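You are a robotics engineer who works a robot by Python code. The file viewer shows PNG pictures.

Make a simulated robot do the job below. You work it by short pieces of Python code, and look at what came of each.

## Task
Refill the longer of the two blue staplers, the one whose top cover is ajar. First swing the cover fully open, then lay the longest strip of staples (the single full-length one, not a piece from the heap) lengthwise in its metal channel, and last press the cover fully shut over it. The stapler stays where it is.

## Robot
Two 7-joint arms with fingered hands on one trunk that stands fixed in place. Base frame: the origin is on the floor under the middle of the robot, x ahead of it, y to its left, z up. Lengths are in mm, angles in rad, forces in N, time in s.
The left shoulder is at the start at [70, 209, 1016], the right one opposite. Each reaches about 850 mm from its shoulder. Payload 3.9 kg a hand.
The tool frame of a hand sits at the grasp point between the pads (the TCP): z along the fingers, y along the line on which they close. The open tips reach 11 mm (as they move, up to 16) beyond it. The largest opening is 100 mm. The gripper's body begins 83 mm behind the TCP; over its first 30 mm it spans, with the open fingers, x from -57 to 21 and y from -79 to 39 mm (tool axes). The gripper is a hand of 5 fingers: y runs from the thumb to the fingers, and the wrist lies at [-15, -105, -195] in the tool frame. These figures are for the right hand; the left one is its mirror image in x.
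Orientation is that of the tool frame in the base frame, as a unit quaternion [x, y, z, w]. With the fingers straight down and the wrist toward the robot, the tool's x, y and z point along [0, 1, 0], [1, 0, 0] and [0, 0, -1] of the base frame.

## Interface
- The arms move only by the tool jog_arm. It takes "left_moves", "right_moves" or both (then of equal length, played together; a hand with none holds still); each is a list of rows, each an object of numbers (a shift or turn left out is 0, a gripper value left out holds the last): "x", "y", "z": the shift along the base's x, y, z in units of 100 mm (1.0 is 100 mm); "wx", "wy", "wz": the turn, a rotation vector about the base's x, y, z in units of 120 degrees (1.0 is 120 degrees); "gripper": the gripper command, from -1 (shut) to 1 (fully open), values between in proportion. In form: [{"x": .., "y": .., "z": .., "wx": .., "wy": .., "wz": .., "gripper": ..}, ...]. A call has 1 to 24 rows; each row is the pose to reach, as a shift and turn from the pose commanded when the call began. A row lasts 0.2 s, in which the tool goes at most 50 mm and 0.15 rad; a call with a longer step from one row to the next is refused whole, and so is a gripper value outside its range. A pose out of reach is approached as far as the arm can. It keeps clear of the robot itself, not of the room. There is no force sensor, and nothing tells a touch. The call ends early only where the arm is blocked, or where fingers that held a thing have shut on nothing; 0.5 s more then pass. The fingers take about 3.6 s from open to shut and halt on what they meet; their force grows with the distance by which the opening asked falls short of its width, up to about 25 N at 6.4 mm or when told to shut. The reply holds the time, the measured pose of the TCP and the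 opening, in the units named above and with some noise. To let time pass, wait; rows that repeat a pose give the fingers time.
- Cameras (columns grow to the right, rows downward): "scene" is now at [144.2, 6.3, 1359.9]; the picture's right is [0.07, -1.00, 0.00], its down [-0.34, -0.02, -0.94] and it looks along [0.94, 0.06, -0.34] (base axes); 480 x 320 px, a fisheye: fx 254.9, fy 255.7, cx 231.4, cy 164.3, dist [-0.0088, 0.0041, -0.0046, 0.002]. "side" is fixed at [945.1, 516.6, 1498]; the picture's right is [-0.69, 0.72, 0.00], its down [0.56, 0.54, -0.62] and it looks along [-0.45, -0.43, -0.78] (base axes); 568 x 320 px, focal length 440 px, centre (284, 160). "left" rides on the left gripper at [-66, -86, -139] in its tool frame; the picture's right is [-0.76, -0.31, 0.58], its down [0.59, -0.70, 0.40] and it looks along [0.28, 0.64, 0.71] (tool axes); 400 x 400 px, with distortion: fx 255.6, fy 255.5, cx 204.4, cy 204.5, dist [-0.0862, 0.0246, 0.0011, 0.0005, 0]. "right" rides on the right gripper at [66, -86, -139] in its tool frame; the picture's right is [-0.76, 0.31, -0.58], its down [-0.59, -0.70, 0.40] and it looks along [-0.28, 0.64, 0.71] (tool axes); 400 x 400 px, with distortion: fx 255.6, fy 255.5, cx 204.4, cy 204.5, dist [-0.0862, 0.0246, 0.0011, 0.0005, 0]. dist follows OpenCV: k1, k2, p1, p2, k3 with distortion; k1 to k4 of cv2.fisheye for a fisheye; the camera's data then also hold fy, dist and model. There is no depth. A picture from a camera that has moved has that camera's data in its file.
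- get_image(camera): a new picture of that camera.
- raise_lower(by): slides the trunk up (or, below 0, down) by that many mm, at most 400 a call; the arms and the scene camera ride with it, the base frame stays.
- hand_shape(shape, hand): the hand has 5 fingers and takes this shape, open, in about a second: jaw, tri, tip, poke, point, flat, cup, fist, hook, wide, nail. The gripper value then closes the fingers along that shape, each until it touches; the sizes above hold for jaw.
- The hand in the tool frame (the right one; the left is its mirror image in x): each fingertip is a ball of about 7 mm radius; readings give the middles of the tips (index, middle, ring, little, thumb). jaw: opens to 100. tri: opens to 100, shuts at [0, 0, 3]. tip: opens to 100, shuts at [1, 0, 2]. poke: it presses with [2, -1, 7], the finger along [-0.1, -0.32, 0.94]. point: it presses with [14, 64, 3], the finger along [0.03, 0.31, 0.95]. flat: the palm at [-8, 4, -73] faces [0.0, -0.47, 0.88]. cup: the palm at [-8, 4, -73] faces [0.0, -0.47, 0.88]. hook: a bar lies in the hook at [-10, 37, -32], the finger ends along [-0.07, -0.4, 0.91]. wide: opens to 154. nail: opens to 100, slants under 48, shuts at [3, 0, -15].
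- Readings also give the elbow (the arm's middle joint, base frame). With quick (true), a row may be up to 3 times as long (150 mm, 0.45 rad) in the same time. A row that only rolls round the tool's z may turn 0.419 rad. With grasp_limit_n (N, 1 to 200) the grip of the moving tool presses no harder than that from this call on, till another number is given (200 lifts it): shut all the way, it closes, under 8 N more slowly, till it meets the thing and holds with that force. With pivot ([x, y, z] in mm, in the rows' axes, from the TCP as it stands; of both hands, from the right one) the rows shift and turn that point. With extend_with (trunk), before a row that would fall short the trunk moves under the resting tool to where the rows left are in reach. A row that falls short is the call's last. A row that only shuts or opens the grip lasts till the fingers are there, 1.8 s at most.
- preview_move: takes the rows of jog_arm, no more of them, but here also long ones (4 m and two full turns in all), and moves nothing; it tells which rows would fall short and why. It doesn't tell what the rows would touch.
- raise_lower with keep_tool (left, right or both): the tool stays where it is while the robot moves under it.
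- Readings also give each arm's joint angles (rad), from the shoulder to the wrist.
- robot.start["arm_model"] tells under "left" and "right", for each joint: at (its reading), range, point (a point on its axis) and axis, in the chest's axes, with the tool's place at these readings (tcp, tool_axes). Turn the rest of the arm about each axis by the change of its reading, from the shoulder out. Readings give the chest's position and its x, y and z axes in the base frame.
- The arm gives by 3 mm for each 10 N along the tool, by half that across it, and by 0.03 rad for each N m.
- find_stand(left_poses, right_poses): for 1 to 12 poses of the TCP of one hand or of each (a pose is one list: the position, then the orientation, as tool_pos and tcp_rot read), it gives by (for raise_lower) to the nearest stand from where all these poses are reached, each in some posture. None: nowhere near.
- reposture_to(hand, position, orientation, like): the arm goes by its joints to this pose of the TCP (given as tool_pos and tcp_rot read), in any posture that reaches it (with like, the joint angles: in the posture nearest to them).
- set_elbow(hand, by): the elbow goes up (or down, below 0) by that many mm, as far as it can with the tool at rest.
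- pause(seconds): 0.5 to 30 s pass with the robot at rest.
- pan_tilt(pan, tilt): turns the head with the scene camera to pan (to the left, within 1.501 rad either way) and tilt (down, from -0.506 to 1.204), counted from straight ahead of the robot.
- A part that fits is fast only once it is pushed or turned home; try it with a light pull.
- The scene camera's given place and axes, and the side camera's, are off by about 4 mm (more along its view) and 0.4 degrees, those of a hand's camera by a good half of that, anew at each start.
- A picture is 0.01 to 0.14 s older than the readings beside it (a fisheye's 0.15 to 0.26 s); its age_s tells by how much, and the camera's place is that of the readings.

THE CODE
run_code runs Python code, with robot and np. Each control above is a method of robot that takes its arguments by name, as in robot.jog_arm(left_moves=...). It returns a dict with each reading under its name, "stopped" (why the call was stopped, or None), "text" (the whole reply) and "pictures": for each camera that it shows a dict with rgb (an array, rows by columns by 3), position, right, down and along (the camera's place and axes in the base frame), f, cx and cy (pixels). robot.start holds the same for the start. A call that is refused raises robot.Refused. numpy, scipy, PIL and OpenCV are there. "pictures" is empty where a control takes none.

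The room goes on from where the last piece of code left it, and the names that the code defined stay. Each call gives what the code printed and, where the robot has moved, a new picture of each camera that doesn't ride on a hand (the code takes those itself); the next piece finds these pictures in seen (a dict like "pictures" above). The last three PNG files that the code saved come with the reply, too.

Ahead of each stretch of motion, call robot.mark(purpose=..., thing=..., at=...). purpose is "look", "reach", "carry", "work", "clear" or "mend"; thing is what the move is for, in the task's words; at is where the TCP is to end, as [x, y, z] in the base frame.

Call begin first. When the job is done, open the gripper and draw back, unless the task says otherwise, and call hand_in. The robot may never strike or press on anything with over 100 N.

Request:
begin()

```text
The code runs in /workdir/runs/start0.
t: 0.0
left_tool_pos: [454.3, 391.1, 967.2]
left_tcp_rot: [0.573, 0.819, 0.0, 0.0]
left_opening: 99.8
left_shape: jaw
left_fingertips: [[-6.2, 55.4, -0.6], [11.3, 56.9, 3.7], [28.5, 58.0, -0.3], [43.2, 54.4, -21.0], [0.4, -57.8, 3.8]]
left_joint angles: [2.96, -0.333, -0.71, 2.143, 1.162, -0.712, -0.737]
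left_elbow: [143.0, 132.5, 1287.0]
right_tool_pos: [483.7, 0.3, 966.8]
right_tcp_rot: [0.573, 0.82, 0.0, 0.0]
right_opening: 99.8
right_shape: jaw
right_fingertips: [[6.2, 55.0, -0.1], [-11.1, 56.6, 3.9], [-28.7, 57.0, -0.4], [-42.3, 52.7, -20.7], [-0.4, -58.2, 2.7]]
right_joint angles: [2.55, 0.559, 1.009, 2.018, 1.48, 1.075, -2.407]
right_elbow: [228.2, -337.9, 1222.2]
trunk travel left (down, up): [-658.0, 182.0]
chest position: [0.6, -0.2, 1015.0]
chest axes: [[1.0, 0.0, 0.0], [0.0, 1.0, 0.0], [0.0, 0.0, 1.0]]
head pan, tilt: [0.066, 0.346]
at 0 s; pictures: scene, side
```

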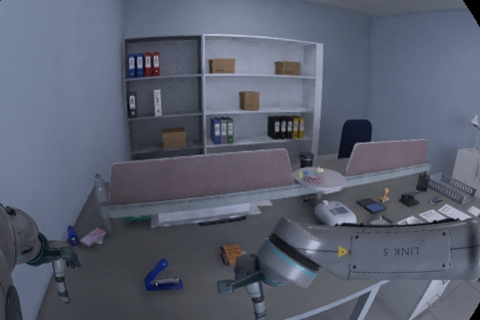

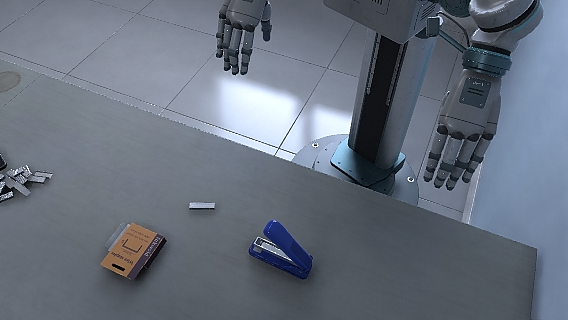

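```python
from PIL import Image
import cv2, json
print(robot.start.keys())
for k,v in robot.start.items():
    if k not in('pictures','text'): print(k, v)
P={}
for c in ['scene','side','left','right']:
    r=robot.get_image(camera=c)
    p=r['pictures'][c]; P[c]=p
    print(c,{k:v for k,v in p.items() if k!='rgb'})
def save(p,name,s=3,box=None):
    im=Image.fromarray(np.asarray(p['rgb']).astype(np.uint8))
    if box: im=im.crop(box)
    im=im.resize((int(im.width*s),int(im.height*s)),Image.BICUBIC); im.save(name)
save(P['side'],'side.png',3);save(P['left'],'l.png',2);save(P['right'],'r.png',2)
```

```text
dict_keys(['stopped', 'text', 't', 'left_tool_pos', 'left_tcp_rot', 'left_opening', 'left_shape', 'left_fingertips', 'left_joint angles', 'left_elbow', 'right_tool_pos', 'right_tcp_rot', 'right_opening', 'right_shape', 'right_fingertips', 'right_joint angles', 'right_elbow', 'trunk travel left (down, up)', 'chest position', 'chest axes', 'head pan, tilt', 'pictures', 'arm_model'])
stopped None
t 0.0
left_tool_pos [454.3, 391.1, 967.2]
left_tcp_rot [0.573, 0.819, 0.0, 0.0]
left_opening 99.8
left_shape jaw
left_fingertips [[-6.2, 55.4, -0.6], [11.3, 56.9, 3.7], [28.5, 58.0, -0.3], [43.2, 54.4, -21.0], [0.4, -57.8, 3.8]]
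left_joint angles [2.96, -0.333, -0.71, 2.143, 1.162, -0.712, -0.737]
left_elbow [143.0, 132.5, 1287.0]
right_tool_pos [483.7, 0.3, 966.8]
right_tcp_rot [0.573, 0.82, 0.0, 0.0]
right_opening 99.8
right_shape jaw
right_fingertips [[6.2, 55.0, -0.1], [-11.1, 56.6, 3.9], [-28.7, 57.0, -0.4], [-42.3, 52.7, -20.7], [-0.4, -58.2, 2.7]]
right_joint angles [2.55, 0.559, 1.009, 2.018, 1.48, 1.075, -2.407]
right_elbow [228.2, -337.9, 1222.2]
trunk travel left (down, up) [-658.0, 182.0]
chest position [0.6, -0.2, 1015.0]
chest axes [[1.0, 0.0, 0.0], [0.0, 1.0, 0.0], [0.0, 0.0, 1.0]]
head pan, tilt [0.066, 0.346]
arm_model {'left': {'at': [2.96008, -0.33283, -0.71052, 2.14396, 1.16291, -0.71297, -0.73688], 'range': [[-1.15192, 2.96706], [-0.40143, 2.56563], [-2.56563, 2.56563], [0.03491, 2.51327], [-2.86234, 2.86234], [-2.86234, 2.86234], [-3.00197, 3.00197]], 'point': [[70.0, 139.5, 0.0], [70.0, 208.7, 0.0], [84.7, 180.5, 80.4], [142.4, 132.9, 270.0], [220.3, 209.6, 246.6], [350.0, 368.8, 145.2], [381.1, 380.2, 101.2]], 'axis': [[0.0, -1.0, 0.0], [-0.9836, 0.0, 0.1805], [-0.1706, 0.3268, -0.9296], [-0.5969, 0.7164, 0.3614], [-0.5662, -0.6952, 0.4429], [0.3737, -0.5463, 0.7496], [-0.5653, -0.2066, 0.7986]], 'slides': [False, False, False, False, False, False, False], 'tcp': [454.0, 390.9, -49.8], 'tool_axes': [[-0.3431, 0.9393, 0.0001], [0.9393, 0.3431, 0.0001], [0.0001, 0.0001, -1.0]]}, 'right': {'at': [2.5501, 0.55903, 1.00863, 2.01795, 1.48021, 1.07442, -2.40681], 'range': [[-1.15192, 2.96706], [-0.40143, 2.56563], [-2.56563, 2.56563], [0.03491, 2.51327], [-2.86234, 2.86234], [-2.86234, 2.86234], [-3.00197, 3.00197]], 'point': [[70.0, -139.5, 0.0], [70.0, -208.8, 0.0], [110.9, -254.6, 60.8], [226.8, -340.3, 205.0], [293.6, -250.8, 199.3], [389.9, -50.1, 145.1], [421.0, -38.8, 101.2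]], 'axis': [[0.0, -1.0, 0.0], [0.8301, 0.0, -0.5576], [0.4727, -0.5304, 0.7037], [-0.5447, 0.4519, 0.7065], [0.4202, 0.8761, -0.2364], [-0.373, 0.5478, -0.7489], [0.5654, 0.2064, -0.7986]], 'slides': [False, False, False, False, False, False, False], 'tcp': [483.6, 0.0, -49.8], 'tool_axes': [[-0.343, 0.9393, 0.0], [0.9393, 0.343, 0.0001], [0.0001, 0.0, -1.0]]}}
scene {'position': array([ 144.2,    6.3, 1359.9]), 'right': array([ 0.0667, -0.9978,  0.    ]), 'down': array([-0.3382, -0.0226, -0.9408]), 'along': array([ 0.9387,  0.0627, -0.339 ]), 'f': 254.9, 'cx': 231.4, 'cy': 164.3, 'fy': 255.7, 'dist': array([-0.0088,  0.0041, -0.0046,  0.002 ]), 'model': 'fisheye', 'age_s': 0.234}
side {'position': array([ 945.1,  516.6, 1498. ]), 'right': array([-0.6933,  0.7207,  0.    ]), 'down': array([ 0.5633,  0.5419, -0.6238]), 'along': array([-0.4495, -0.4324, -0.7816]), 'f': 439.6, 'cx': 284.0, 'cy': 160.0, 'age_s': 0.099}
left {'position': array([ 396.5,  300.4, 1106.6]), 'right': array([-0.0288, -0.8162, -0.5771]), 'down': array([-0.8623,  0.3122, -0.3986]), 'along': array([ 0.5055,  0.4861, -0.7129]), 'f': 255.6, 'cx': 204.4, 'cy': 204.5, 'fy': 255.5, 'dist': array([-0.0862,  0.0246,  0.0011,  0.0005,  0.    ]), 'model': 'radial', 'age_s': 0.026}
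right {'position': array([ 380. ,   32.8, 1104. ]), 'right': array([ 0.5484, -0.6062,  0.576 ]), 'down': array([-0.4579, -0.794 , -0.3998]), 'along': array([ 0.6997, -0.0445, -0.713 ]), 'f': 255.6, 'cx': 204.4, 'cy': 204.5, 'fy': 255.5, 'dist': array([-0.0862,  0.0246,  0.0011,  0.0005,  0.    ]), 'model': 'radial', 'age_s': 0.044}
at 0 s; pictures: side.png, l.png, r.png
```

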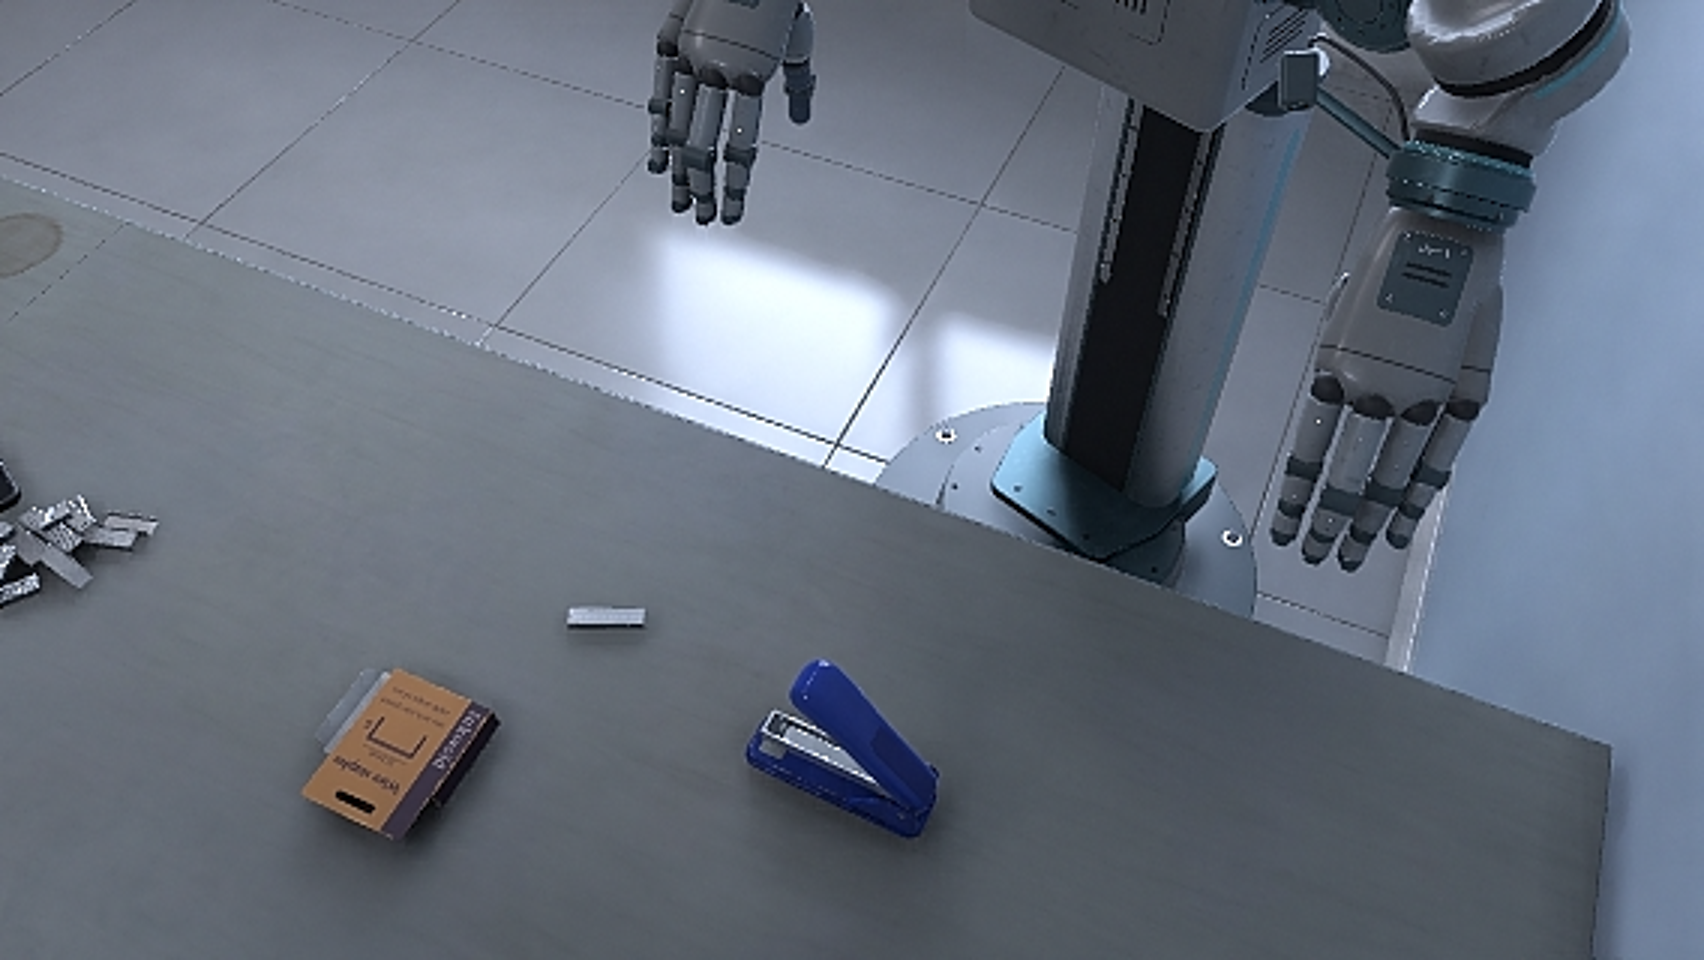

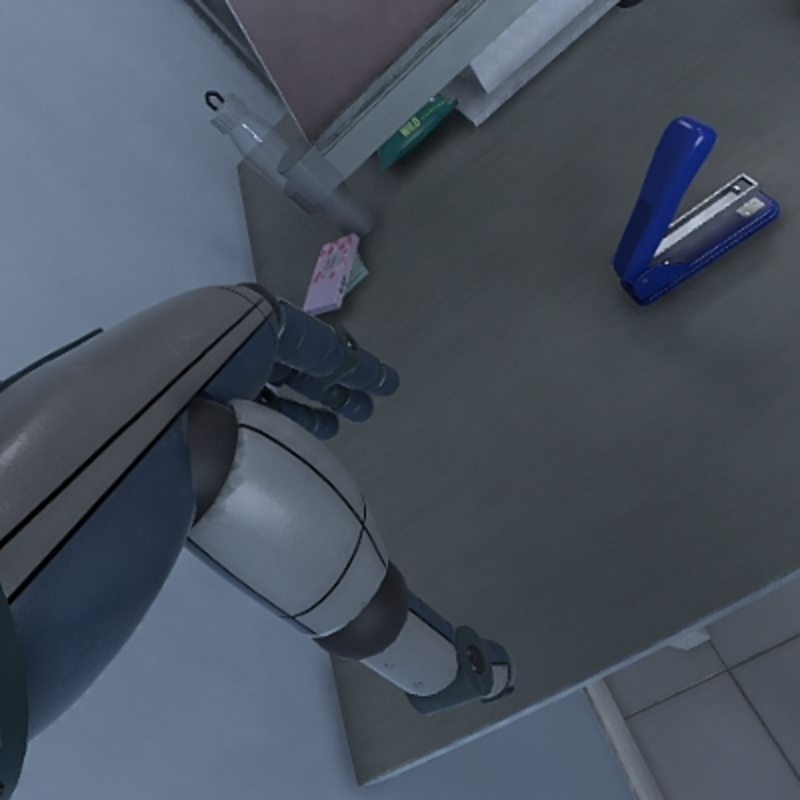

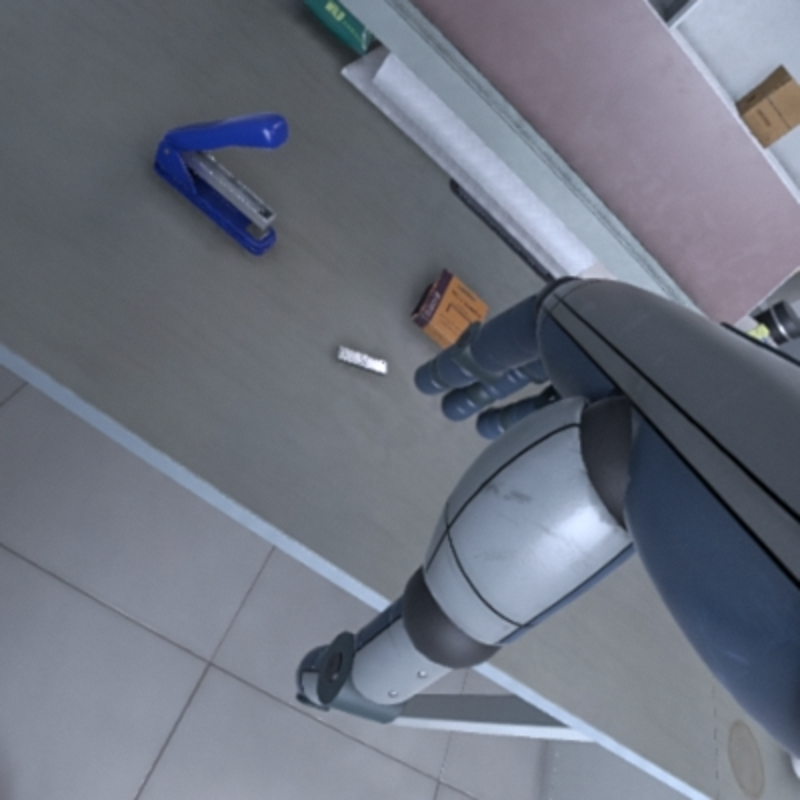

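```python
def grab(c,n=6):
    ims=[]
    for i in range(n):
        p=robot.get_image(camera=c)['pictures'][c]; ims.append(np.asarray(p['rgb']).astype(float))
    p=dict(p); p['rgb']=np.mean(ims,0); return p
def ray(p,u,v):
    K=np.array([[p['f'],0,p['cx']],[0,p.get('fy',p['f']),p['cy']],[0,0,1]])
    pt=np.array([[[u,v]]],float)
    if p.get('model')=='fisheye': n=cv2.fisheye.undistortPoints(pt,K,np.array(p['dist']))[0,0]
    elif 'dist' in p: n=cv2.undistortPointsIter(pt,K,np.array(p['dist']),None,None,(3,50,1e-9))[0,0]
    else: n=[(u-p['cx'])/p['f'],(v-p['cy'])/p['f']]
    d=n[0]*np.array(p['right'])+n[1]*np.array(p['down'])+np.array(p['along'])
    return np.array(p['position'],float),d/np.linalg.norm(d)
def proj(p,X):
    X=np.atleast_2d(np.array(X,float))
    Rm=np.array([p['right'],p['down'],p['along']]); c=(X-p['position'])@Rm.T
    K=np.array([[p['f'],0,p['cx']],[0,p.get('fy',p['f']),p['cy']],[0,0,1]])
    if p.get('model')=='fisheye': o=cv2.fisheye.projectPoints(c[None],np.zeros(3),np.zeros(3),K,np.array(p['dist']))[0]
    else: o=cv2.projectPoints(c,np.zeros(3),np.zeros(3),K,np.array(p.get('dist',np.zeros(5)),float))[0]
    return o.reshape(-1,2)
def tri(obs):
    A=np.zeros((3,3));b=np.zeros(3);rs=[]
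    for p,u,v in obs:
        o,d=ray(p,u,v);M=np.eye(3)-np.outer(d,d);A+=M;b+=M@o;rs.append((o,M))
    X=np.linalg.solve(A,b)
    return X,[round(float(np.linalg.norm(M@(X-o))),1) for o,M in rs]
def onz(p,u,v,z):
    o,d=ray(p,u,v);return o+d*(z-o[2])/d[2]
from PIL import ImageDraw
def zoom(p,name,box,s=10,gain=1.0,pts=None,grid=10,gamma=1.0,lines=None):
    a=np.clip(255*(np.clip(np.asarray(p['rgb'],float)*gain/255,0,1))**gamma,0,255).astype(np.uint8)
    im=Image.fromarray(a).crop(box); im=im.resize((im.width*s,im.height*s),Image.BICUBIC)
    d=ImageDraw.Draw(im)
    T=lambda u,v:((u-box[0]+.5)*s,(v-box[1]+.5)*s)
    if grid:
        for u in range((box[0]//grid+1)*grid,box[2],grid):
            x=T(u,0)[0]; d.line([(x,0),(x,10)],fill='yellow'); d.text((x+2,10),str(u),fill='yellow')
            for v in range((box[1]//grid+1)*grid,box[3],grid):
                y=T(0,v)[1]; d.ellipse([x-1,y-1,x+1,y+1],fill='yellow')
        for v in range((box[1]//grid+1)*grid,box[3],grid):
            y=T(0,v)[1]; d.line([(0,y),(10,y)],fill='yellow'); d.text((12,y-5),str(v),fill='yellow')
    if pts is not None:
        for u,v in proj(p,pts):
            x,y=T(u,v); d.ellipse([x-3,y-3,x+3,y+3],outline='red')
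    if lines is not None:
        for L in lines:
            d.line([T(u,v) for u,v in proj(p,L)],fill='red')
    im.save(name); return im
for c in P: P[c]=grab(c)
P0=dict(P)
zoom(P['side'],'a.png',(240,210,325,290),12,gamma=.7)
zoom(P['left'],'b.png',(295,50,400,160),9,gamma=.7)
zoom(P['right'],'c.png',(65,45,155,135),11,gamma=.7)
print(robot.get_image(camera='side')['text'])
```

```text
taken
at 0 s; pictures: a.png, b.png, c.png
```

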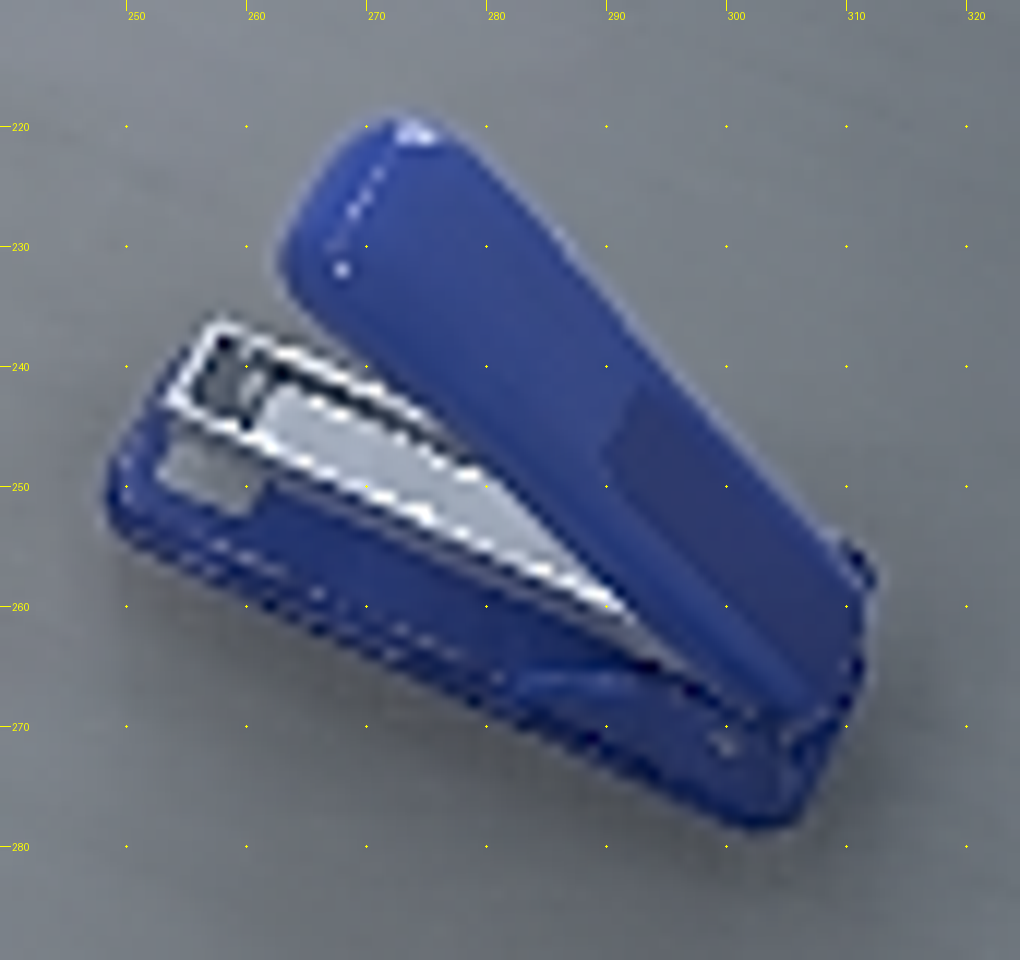

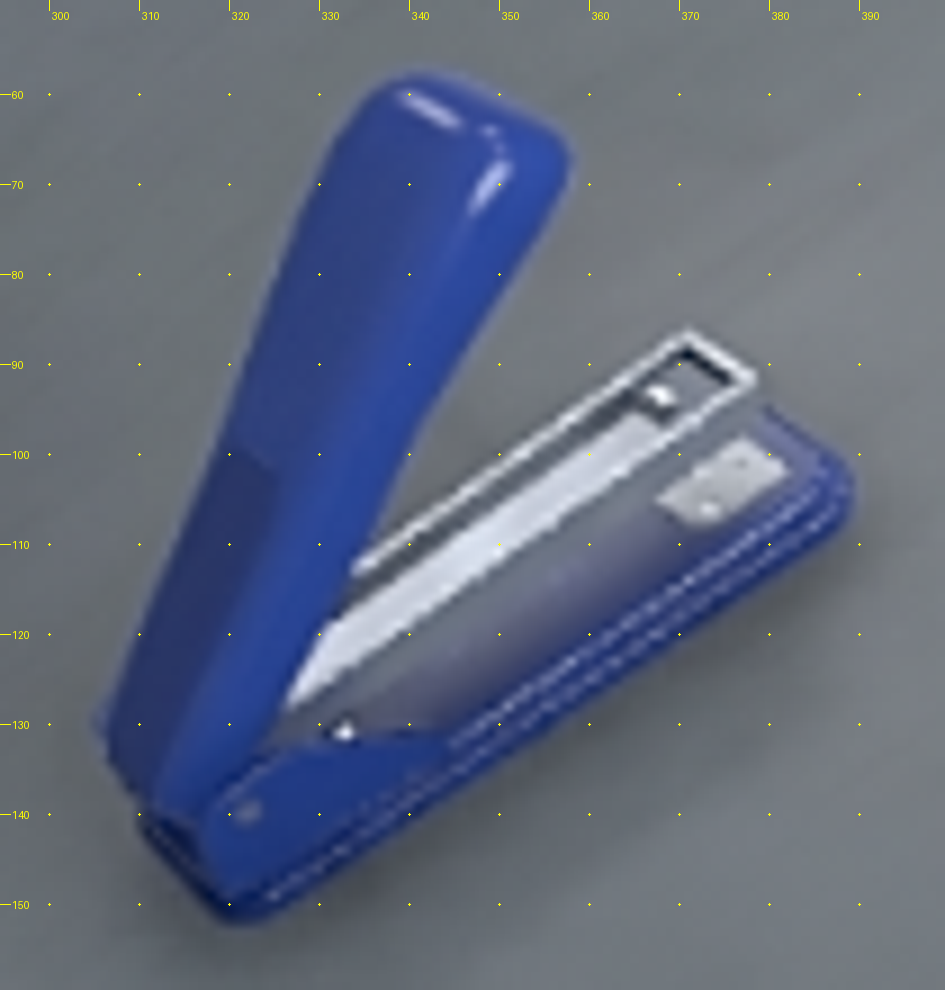

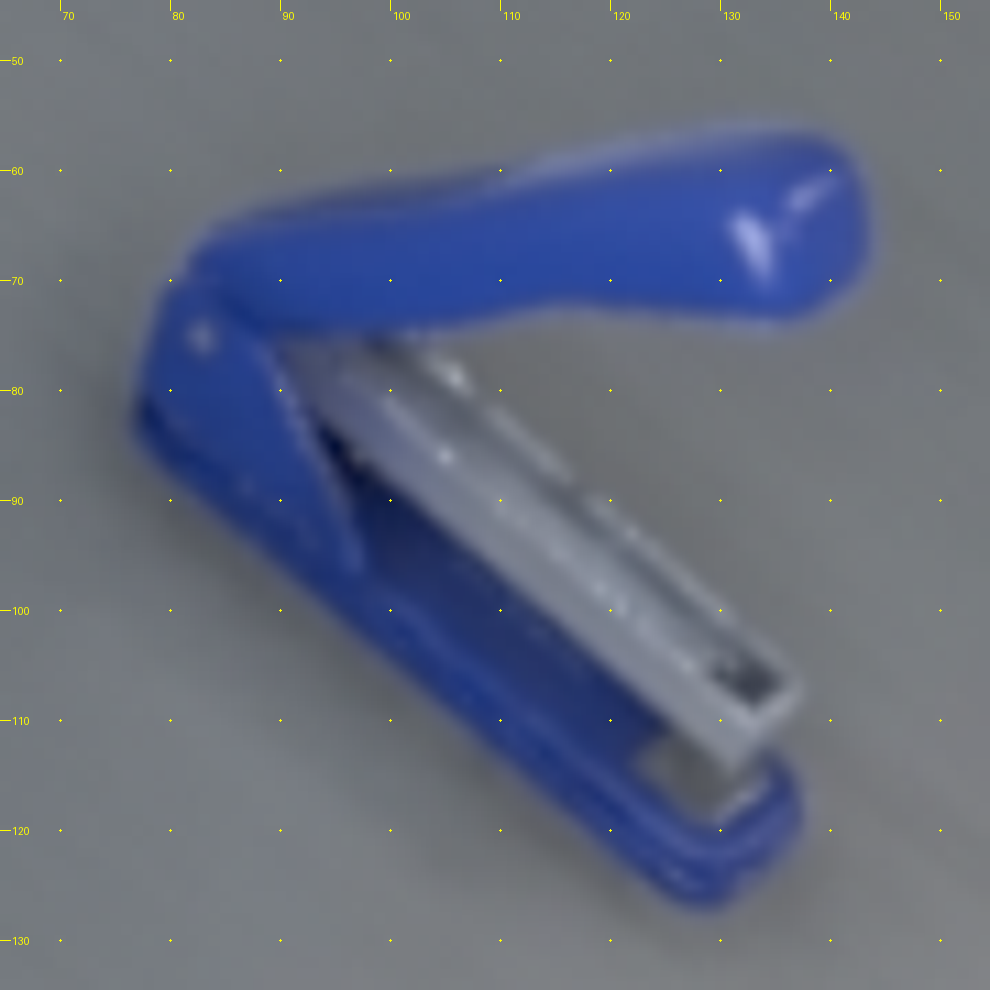

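```python
S,L,Rr=P['side'],P['left'],P['right']
print('ch front near(-x)',tri([(S,257.7,236.3),(L,378.3,91.5),(Rr,132.8,111)]))
print('ch front far(+x)',tri([(S,253.5,243),(L,371,86.5),(Rr,137.3,107)]))
print('pin near',tri([(L,322,139.7),(Rr,82.8,75)]))
print('cover tip',tri([(S,270,226),(L,347,65),(Rr,138,65)]))
print('base front near',tri([(L,388.5,104),(Rr,128.5,126)]))
zoom(P['side'],'a.png',(175,185,230,225),16,gamma=.8)
zoom(P['right'],'b.png',(155,160,210,200),16,gamma=.8)
zoom(P['scene'],'c.png',(40,200,280,320),6,gamma=.8,grid=20)
```

```text
ch front near(-x) (array([695.65211012, 216.29592337, 787.28265017]), [4.5, 2.2, 4.5])
ch front far(+x) (array([710.20584018, 220.89159153, 787.72856013]), [4.7, 1.9, 4.7])
pin near (array([654.77101396, 308.01755289, 784.88700662]), [2.5, 2.5])
cover tip (array([692.98252448, 247.46535899, 858.69169088]), [4.3, 1.4, 3.3])
base front near (array([689.63887361, 208.41827564, 759.53302792]), [2.6, 2.6])
at 0 s; pictures: a.png, b.png, c.png
```

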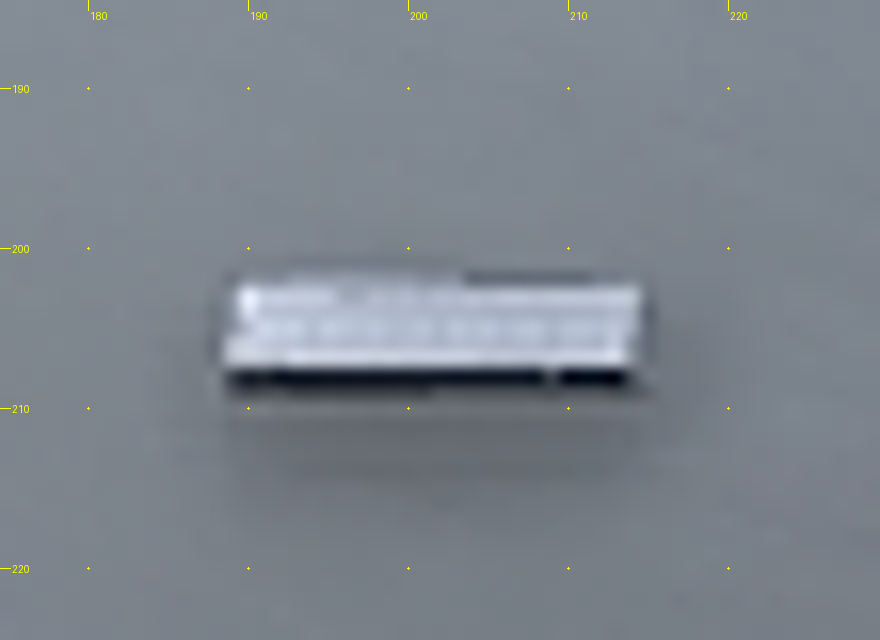

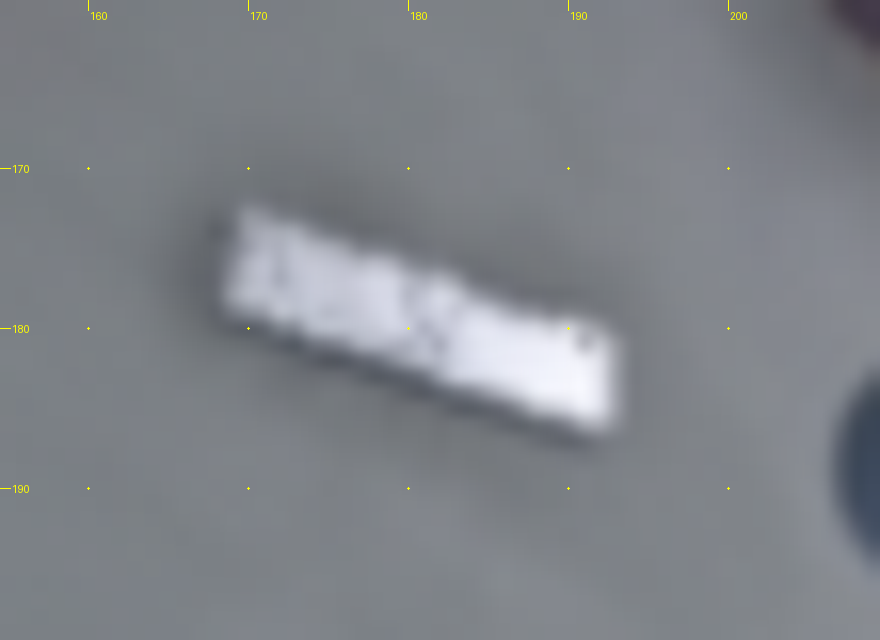

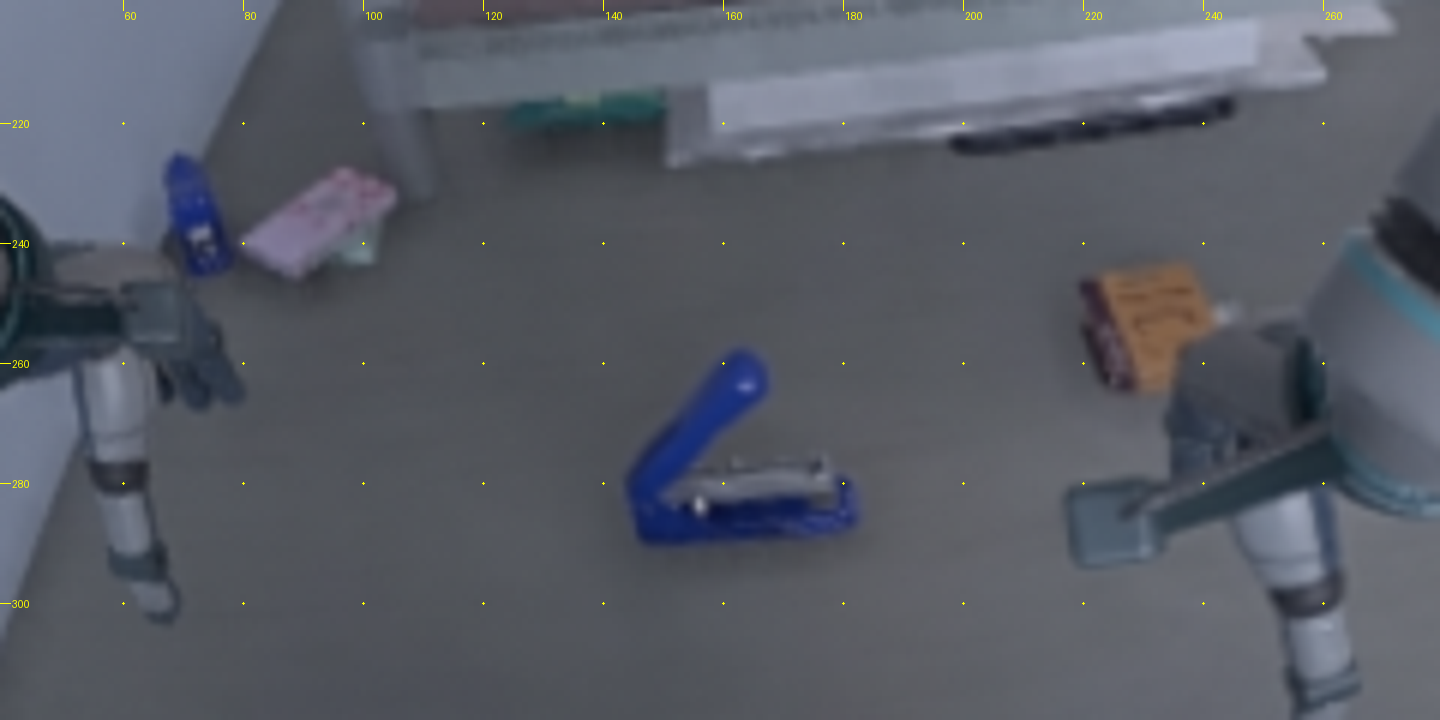

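```python
from scipy.spatial.transform import Rotation as Rot
st=robot.start
def pose(r,h): return np.array(r[h+'_tool_pos'],float),Rot.from_quat(r[h+'_tcp_rot']).as_matrix()
def tips(r,h):
    p,R=pose(r,h); return np.array(r[h+'_fingertips'])@R.T+p
print(tri([(S,214.2,204.8),(Rr,169.3,174.8)]),tri([(S,189,204.8),(Rr,192.8,182)]))
zoom(S,'a.png',(410,110,510,200),10,gamma=.7,pts=tips(st,'left'))
zoom(S,'b.png',(205,0,285,85),10,gamma=.7,pts=tips(st,'right'))
zoom(L,'c.png',(120,150,280,370),5,gamma=.6,pts=tips(st,'left'),grid=20)
```

```text
(array([696.83420961,  90.65253074, 758.76607069]), [4.1, 4.1]) (array([732.36939631,  55.6283029 , 760.37523324]), [3.9, 3.9])
at 0 s; pictures: a.png, b.png, c.png
```

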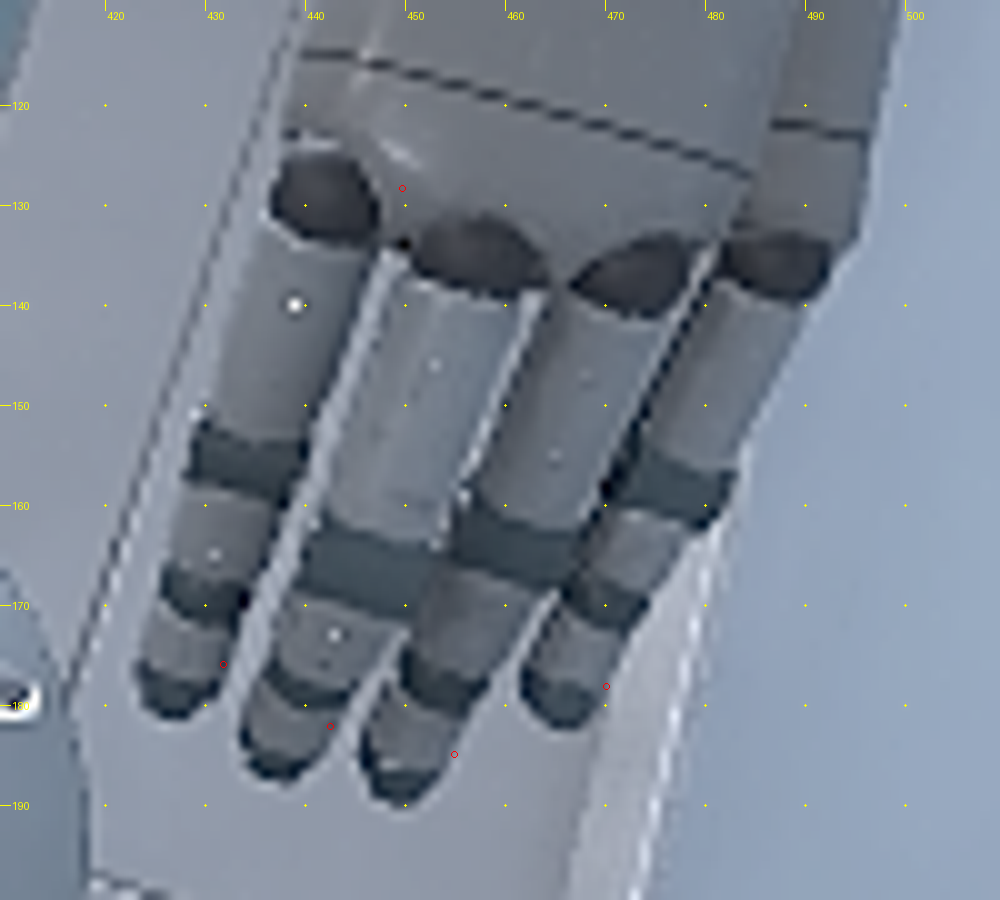

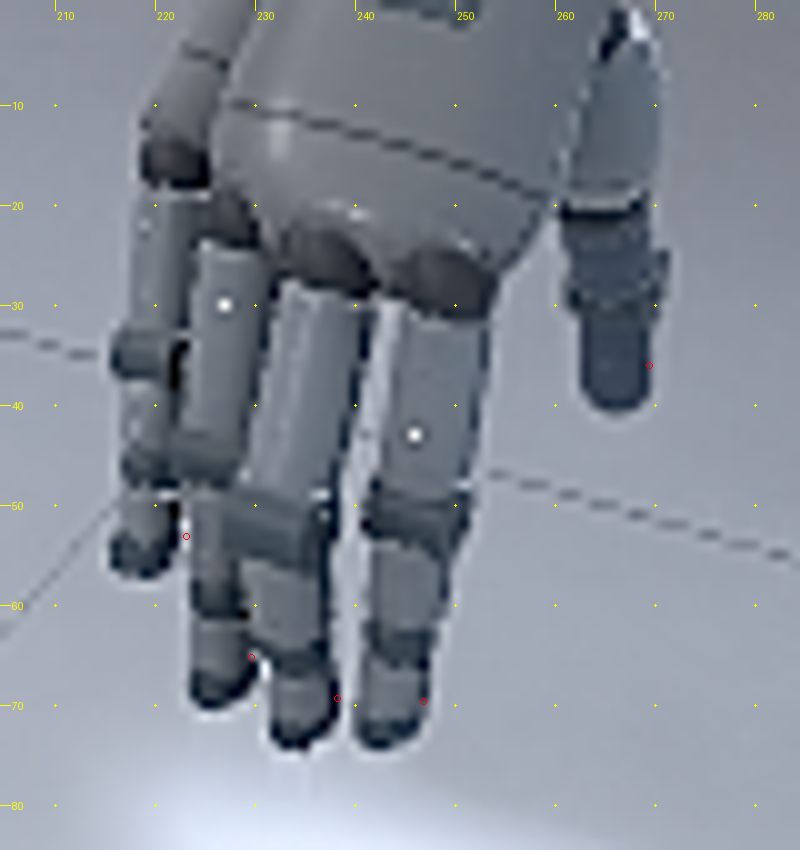

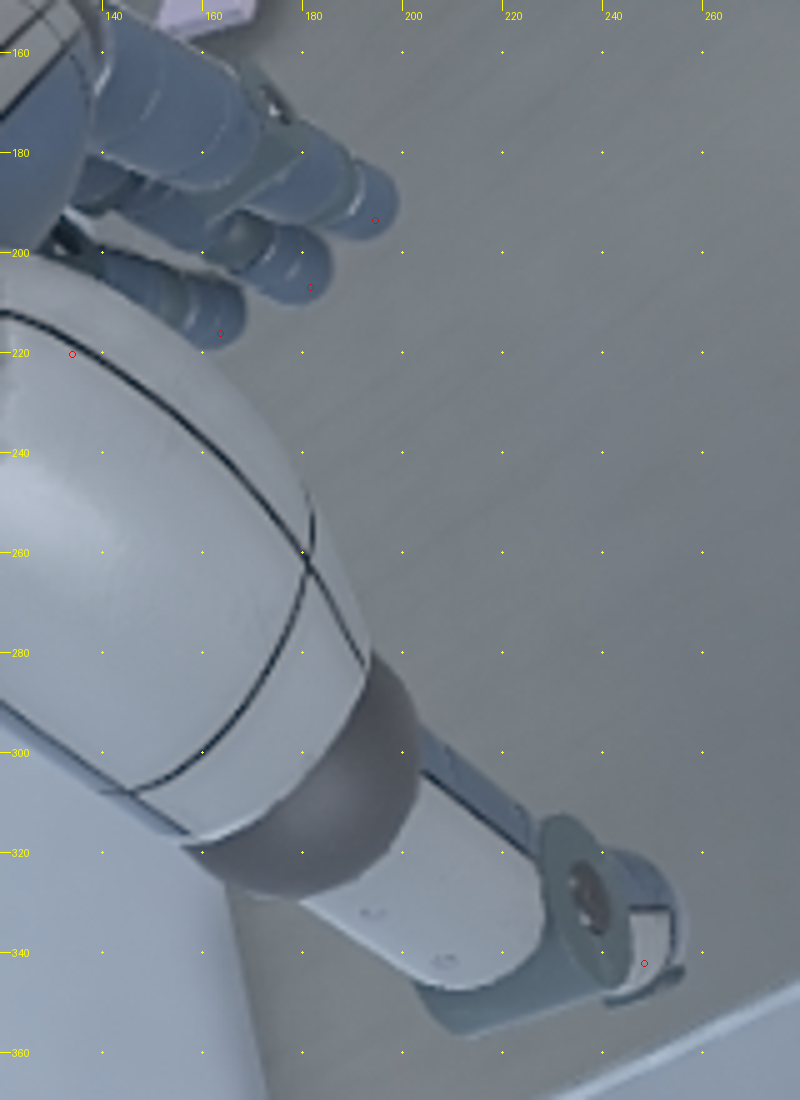

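```python
zoom(L,'a.png',(145,170,210,230),14,gamma=.6,pts=tips(st,'left'))
zoom(Rr,'b.png',(200,170,265,230),14,gamma=.8,pts=tips(st,'right'))
zoom(Rr,'c.png',(135,310,200,370),14,gamma=.8,pts=tips(st,'right'))
print(proj(L,tips(st,'left')),proj(Rr,tips(st,'right')))
```

```text
[[194.60835062 193.5938294 ]
 [181.68929934 207.0725035 ]
 [163.67138135 216.12492825]
 [134.08961634 220.45191482]
 [248.33805587 342.16128688]] [[216.5497289  193.08514331]
 [229.5278095  206.25906399]
 [248.03084112 216.08902869]
 [276.60360135 220.45122508]
 [165.09213536 342.22393353]]
at 0 s; pictures: a.png, b.png, c.png
```

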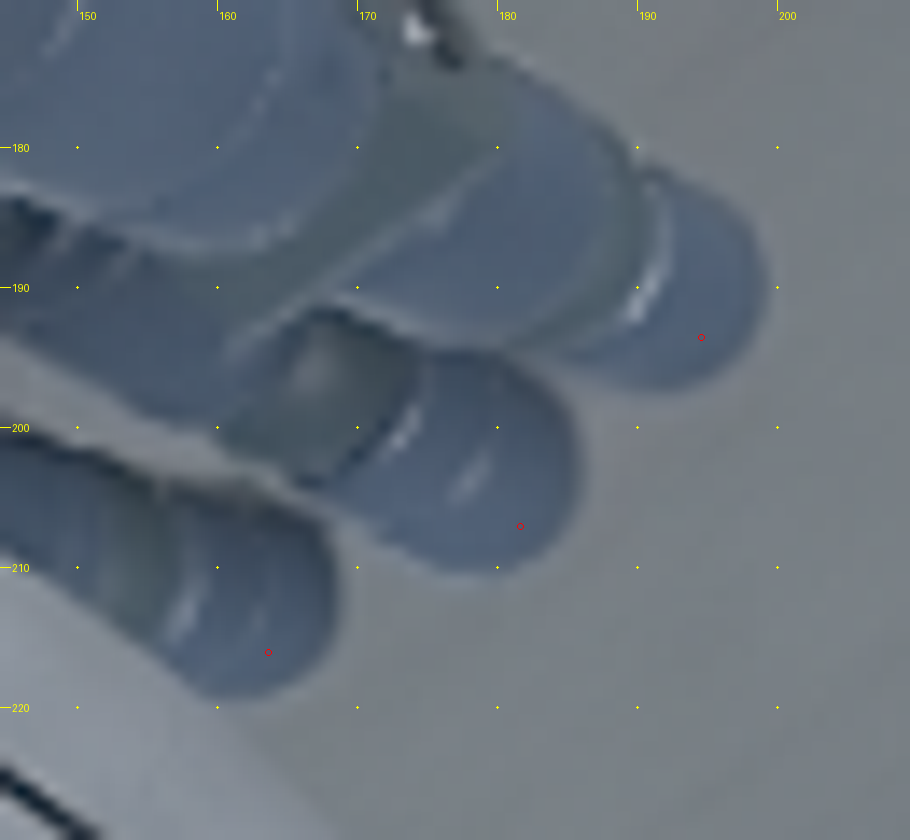

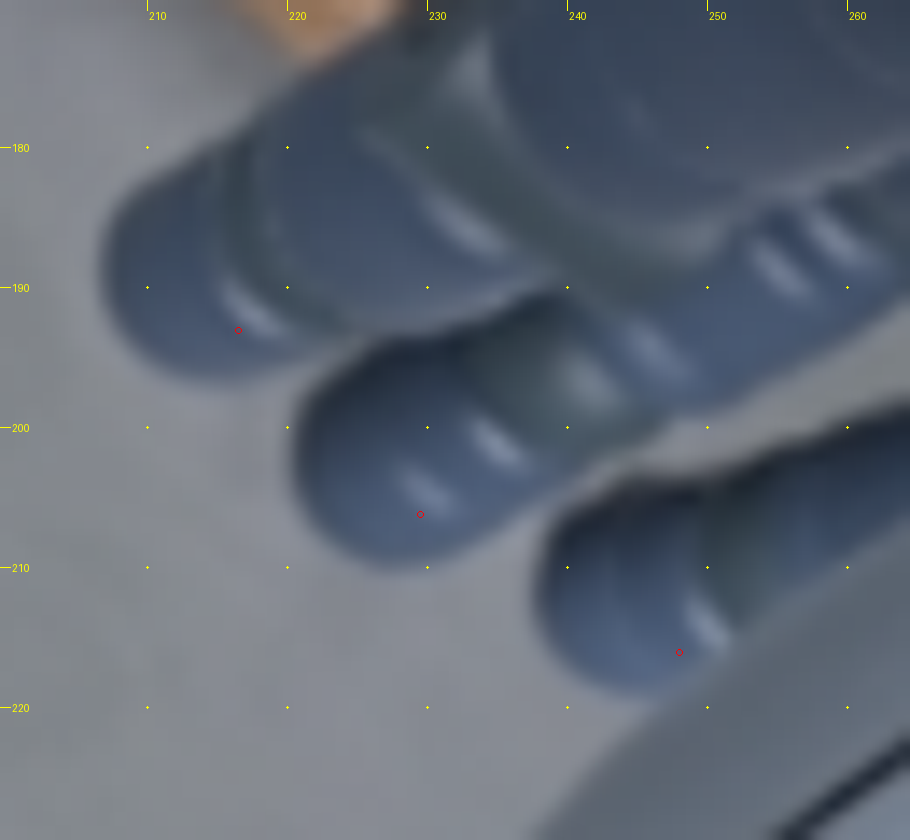

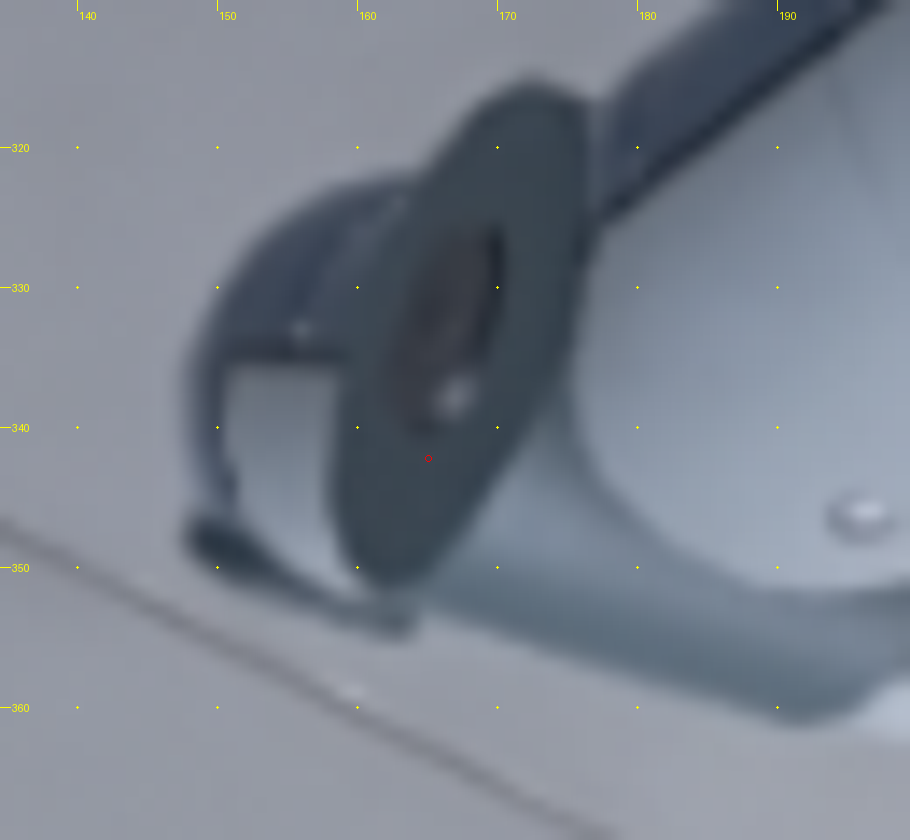

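```python
from scipy.optimize import least_squares
np.set_printoptions(precision=2,suppress=True,linewidth=150)
for c in P0: P0[c]['cam']=c
CAMS=['side','left','right','scene']
CAL={c:np.zeros(6) for c in CAMS}
def fix(p,cal=None):
    x=(cal or CAL)[p['cam']]
    Rm=np.array([p['right'],p['down'],p['along']]).T
    q=dict(p); q['position']=np.array(p['position'])+Rm@x[:3]
    R2=Rm@Rot.from_rotvec(np.radians(x[3:])).as_matrix()
    q['right'],q['down'],q['along']=R2.T; return q
_grab=grab
def grab(c,n=5):
    ps=[robot.get_image(camera=c)['pictures'][c] for i in range(n)]
    p=dict(ps[-1]); p['rgb']=np.mean([np.asarray(q['rgb'],float) for q in ps],0)
    for k in('position','right','down','along'): p[k]=np.mean([q[k] for q in ps],0)
    p['cam']=c; return p
tl,tr=tips(st,'left'),tips(st,'right')
Sc=P0['scene']
KN=[(L,tl[0],191.5,189.7,.7),(L,tl[1],178.2,202.7,.7),(L,tl[2],161.2,211.8,.7),(L,tl[4],241.5,334.7,1.5),
(Rr,tr[0],214.7,188.8,.7),(Rr,tr[1],228.2,202,.7),(Rr,tr[2],245.5,211.3,.7),(Rr,tr[4],162.8,337.3,1.5),
(S,tl[0],427.2,177,.6),(S,tl[1],437.6,183.2,.6),(S,tl[2],449.7,185.6,.6),(S,tl[3],465.5,178.3,.6),
(S,tr[0],243.3,70.6,.6),(S,tr[1],234.5,70.8,.6),(S,tr[2],226.4,66.8,.6),(S,tr[3],218.7,53.8,.6),(S,tr[4],266,37,.6)]
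OB={'cfn':[(S,257.7,236.3),(L,378.3,91.5),(Rr,132.8,111)],
'cff':[(S,253.5,243),(L,371,86.5),(Rr,137.3,107)],
'pinn':[(L,322,139.7),(Rr,82.8,75)],
's1':[(S,214.2,204.8),(Rr,169.3,174.8)],'s2':[(S,189,204.8),(Rr,192.8,182)]}
SIG={'side':[4,4,6,.4,.4,.4],'scene':[4,4,6,.4,.4,.4],'left':[2.3,2.3,3,.25,.25,.25],'right':[2.3,2.3,3,.25,.25,.25]}
def ba(verbose=True):
    global CAL,PT
    names=list(OB); X0=[tri([o[:3] for o in OB[n]])[0] for n in names]
    def res(x):
        cal={c:x[6*i:6*i+6] for i,c in enumerate(CAMS)}; r=[]
        for c in CAMS: r+=list(cal[c]/SIG[c])
        for p,X,u,v,s in KN: r+=list((proj(fix(p,cal),X)[0]-[u,v])/s)
        for i,n in enumerate(names):
            for o in OB[n]: r+=list((proj(fix(o[0],cal),x[24+3*i:27+3*i])[0]-o[1:3])/(o[3] if len(o)>3 else .6))
        return np.array(r)
    s=least_squares(res,np.r_[np.zeros(24),np.ravel(X0)])
    CAL={c:s.x[6*i:6*i+6] for i,c in enumerate(CAMS)}; PT={n:s.x[24+3*i:27+3*i] for i,n in enumerate(names)}
    if verbose:
        for c in CAMS: print(c,CAL[c])
        print('known',s.fun[24:24+2*len(KN)].round(1))
        for n in names: print(n,PT[n],[(proj(fix(o[0]),PT[n])[0]-o[1:3]).round(1).tolist() for o in OB[n]])
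ba()
Sf,Lf,Rf=fix(S),fix(L),fix(Rr)
pf=onz(Sf,300,271.7,PT['pinn'][2]);print('pin far',pf,np.linalg.norm(pf-PT['pinn']))
print('cover tip',tri([(Sf,270,226),(Lf,347,65),(Rf,138,65)]))
print('table corner',tri([(Sf,536.5,248),(Lf,180,391.5)]))
```

```text
side [ 2.94 -1.21 -2.05  0.02  0.27  0.08]
left [ 2.44  2.78 -2.48 -0.19  0.13  0.07]
right [ 1.32  3.38 -0.06 -0.01  0.06  0.16]
scene [ 0. -0.  0.  0. -0. -0.]
known [-0.5 -0.3  0.5  0.4 -0.6  0.3  0.9 -0.4 -0.1  0.  -0.7  0.2  1.1  0.9 -0.  -0.7 -0.  -0.6  0.4 -0.6  0.6  0.1 -0.7  0.9 -0.3  0.2  0.2 -0.5 -0.7
 -0.8  1.2  0.9 -0.3  0.3]
cfn [691.76 214.99 786.24] [[-0.1, 0.1], [0.2, 0.1], [-0.0, -0.3]]
cff [706.31 219.5  786.63] [[0.0, 0.0], [0.1, 0.1], [0.1, -0.1]]
pinn [653.75 305.33 782.31] [[-0.0, -0.0], [-0.0, 0.0]]
s1 [692.64  89.99 759.12] [[-0.1, -0.0], [-0.1, -0.0]]
s2 [727.84  54.86 760.83] [[-0.0, -0.0], [-0.0, -0.0]]
pin far [687.52 316.09 782.31] 35.450751738939694
cover tip (array([689.23, 246.07, 857.51]), [0.4, 1.0, 1.3])
table corner (array([335.35, 596.34, 751.8 ]), [1.4, 1.4])
at 0 s; pictures: none, as the robot has not moved
```

```python
H=np.array([670.6,310.7,782.3]); yaw=np.radians(17.1)
B=np.array([np.cos(yaw),np.sin(yaw),0]); A=np.array([np.sin(yaw),-np.cos(yaw),0]); Z=np.array([0,0,1.])
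def rect(p,O,e1,e2,r1,r2,s=6,name=None,gamma=.7,step=10,gain=1.):
    a=np.arange(r1[0],r1[1],1/s); b=np.arange(r2[1],r2[0],-1/s)
    aa,bb=np.meshgrid(a,b); X=O+aa[...,None]*e1+bb[...,None]*e2
    uv=proj(p,X.reshape(-1,3)).reshape(len(b),len(a),2).astype(np.float32)
    im=cv2.remap(np.asarray(p['rgb'],np.float32),uv[...,0],uv[...,1],cv2.INTER_CUBIC)
    im=Image.fromarray((255*np.clip(im*gain/255,0,1)**gamma).astype(np.uint8)); d=ImageDraw.Draw(im)
    for x in range(int(np.ceil(r1[0]/step))*step,r1[1],step):
        d.text(((x-r1[0])*s,0),str(x),fill='yellow')
        for y in range(int(np.ceil(r2[0]/step))*step,r2[1],step):
            u,v=(x-r1[0])*s,(r2[1]-y)*s; d.ellipse([u-1,v-1,u+1,v+1],fill='red' if x==0 or y==0 else 'yellow')
    for y in range(int(np.ceil(r2[0]/step))*step,r2[1],step): d.text((0,(r2[1]-y)*s-5),str(y),fill='yellow')
    if name: im.save(name)
    return im
rect(Rf,H-13*B,A,Z,(-30,130),(-45,110),name='a.png')
th=np.radians(46); e=A*np.cos(th)+Z*np.sin(th); n=-A*np.sin(th)+Z*np.cos(th)
rect(Sf,H+5*n,e,B,(-30,130),(-40,40),name='b.png')
rect(Sf,H+4*Z,A,B,(-30,130),(-40,40),name='c.png')
```

```text
at 0 s; pictures: a.png, b.png, c.png
```

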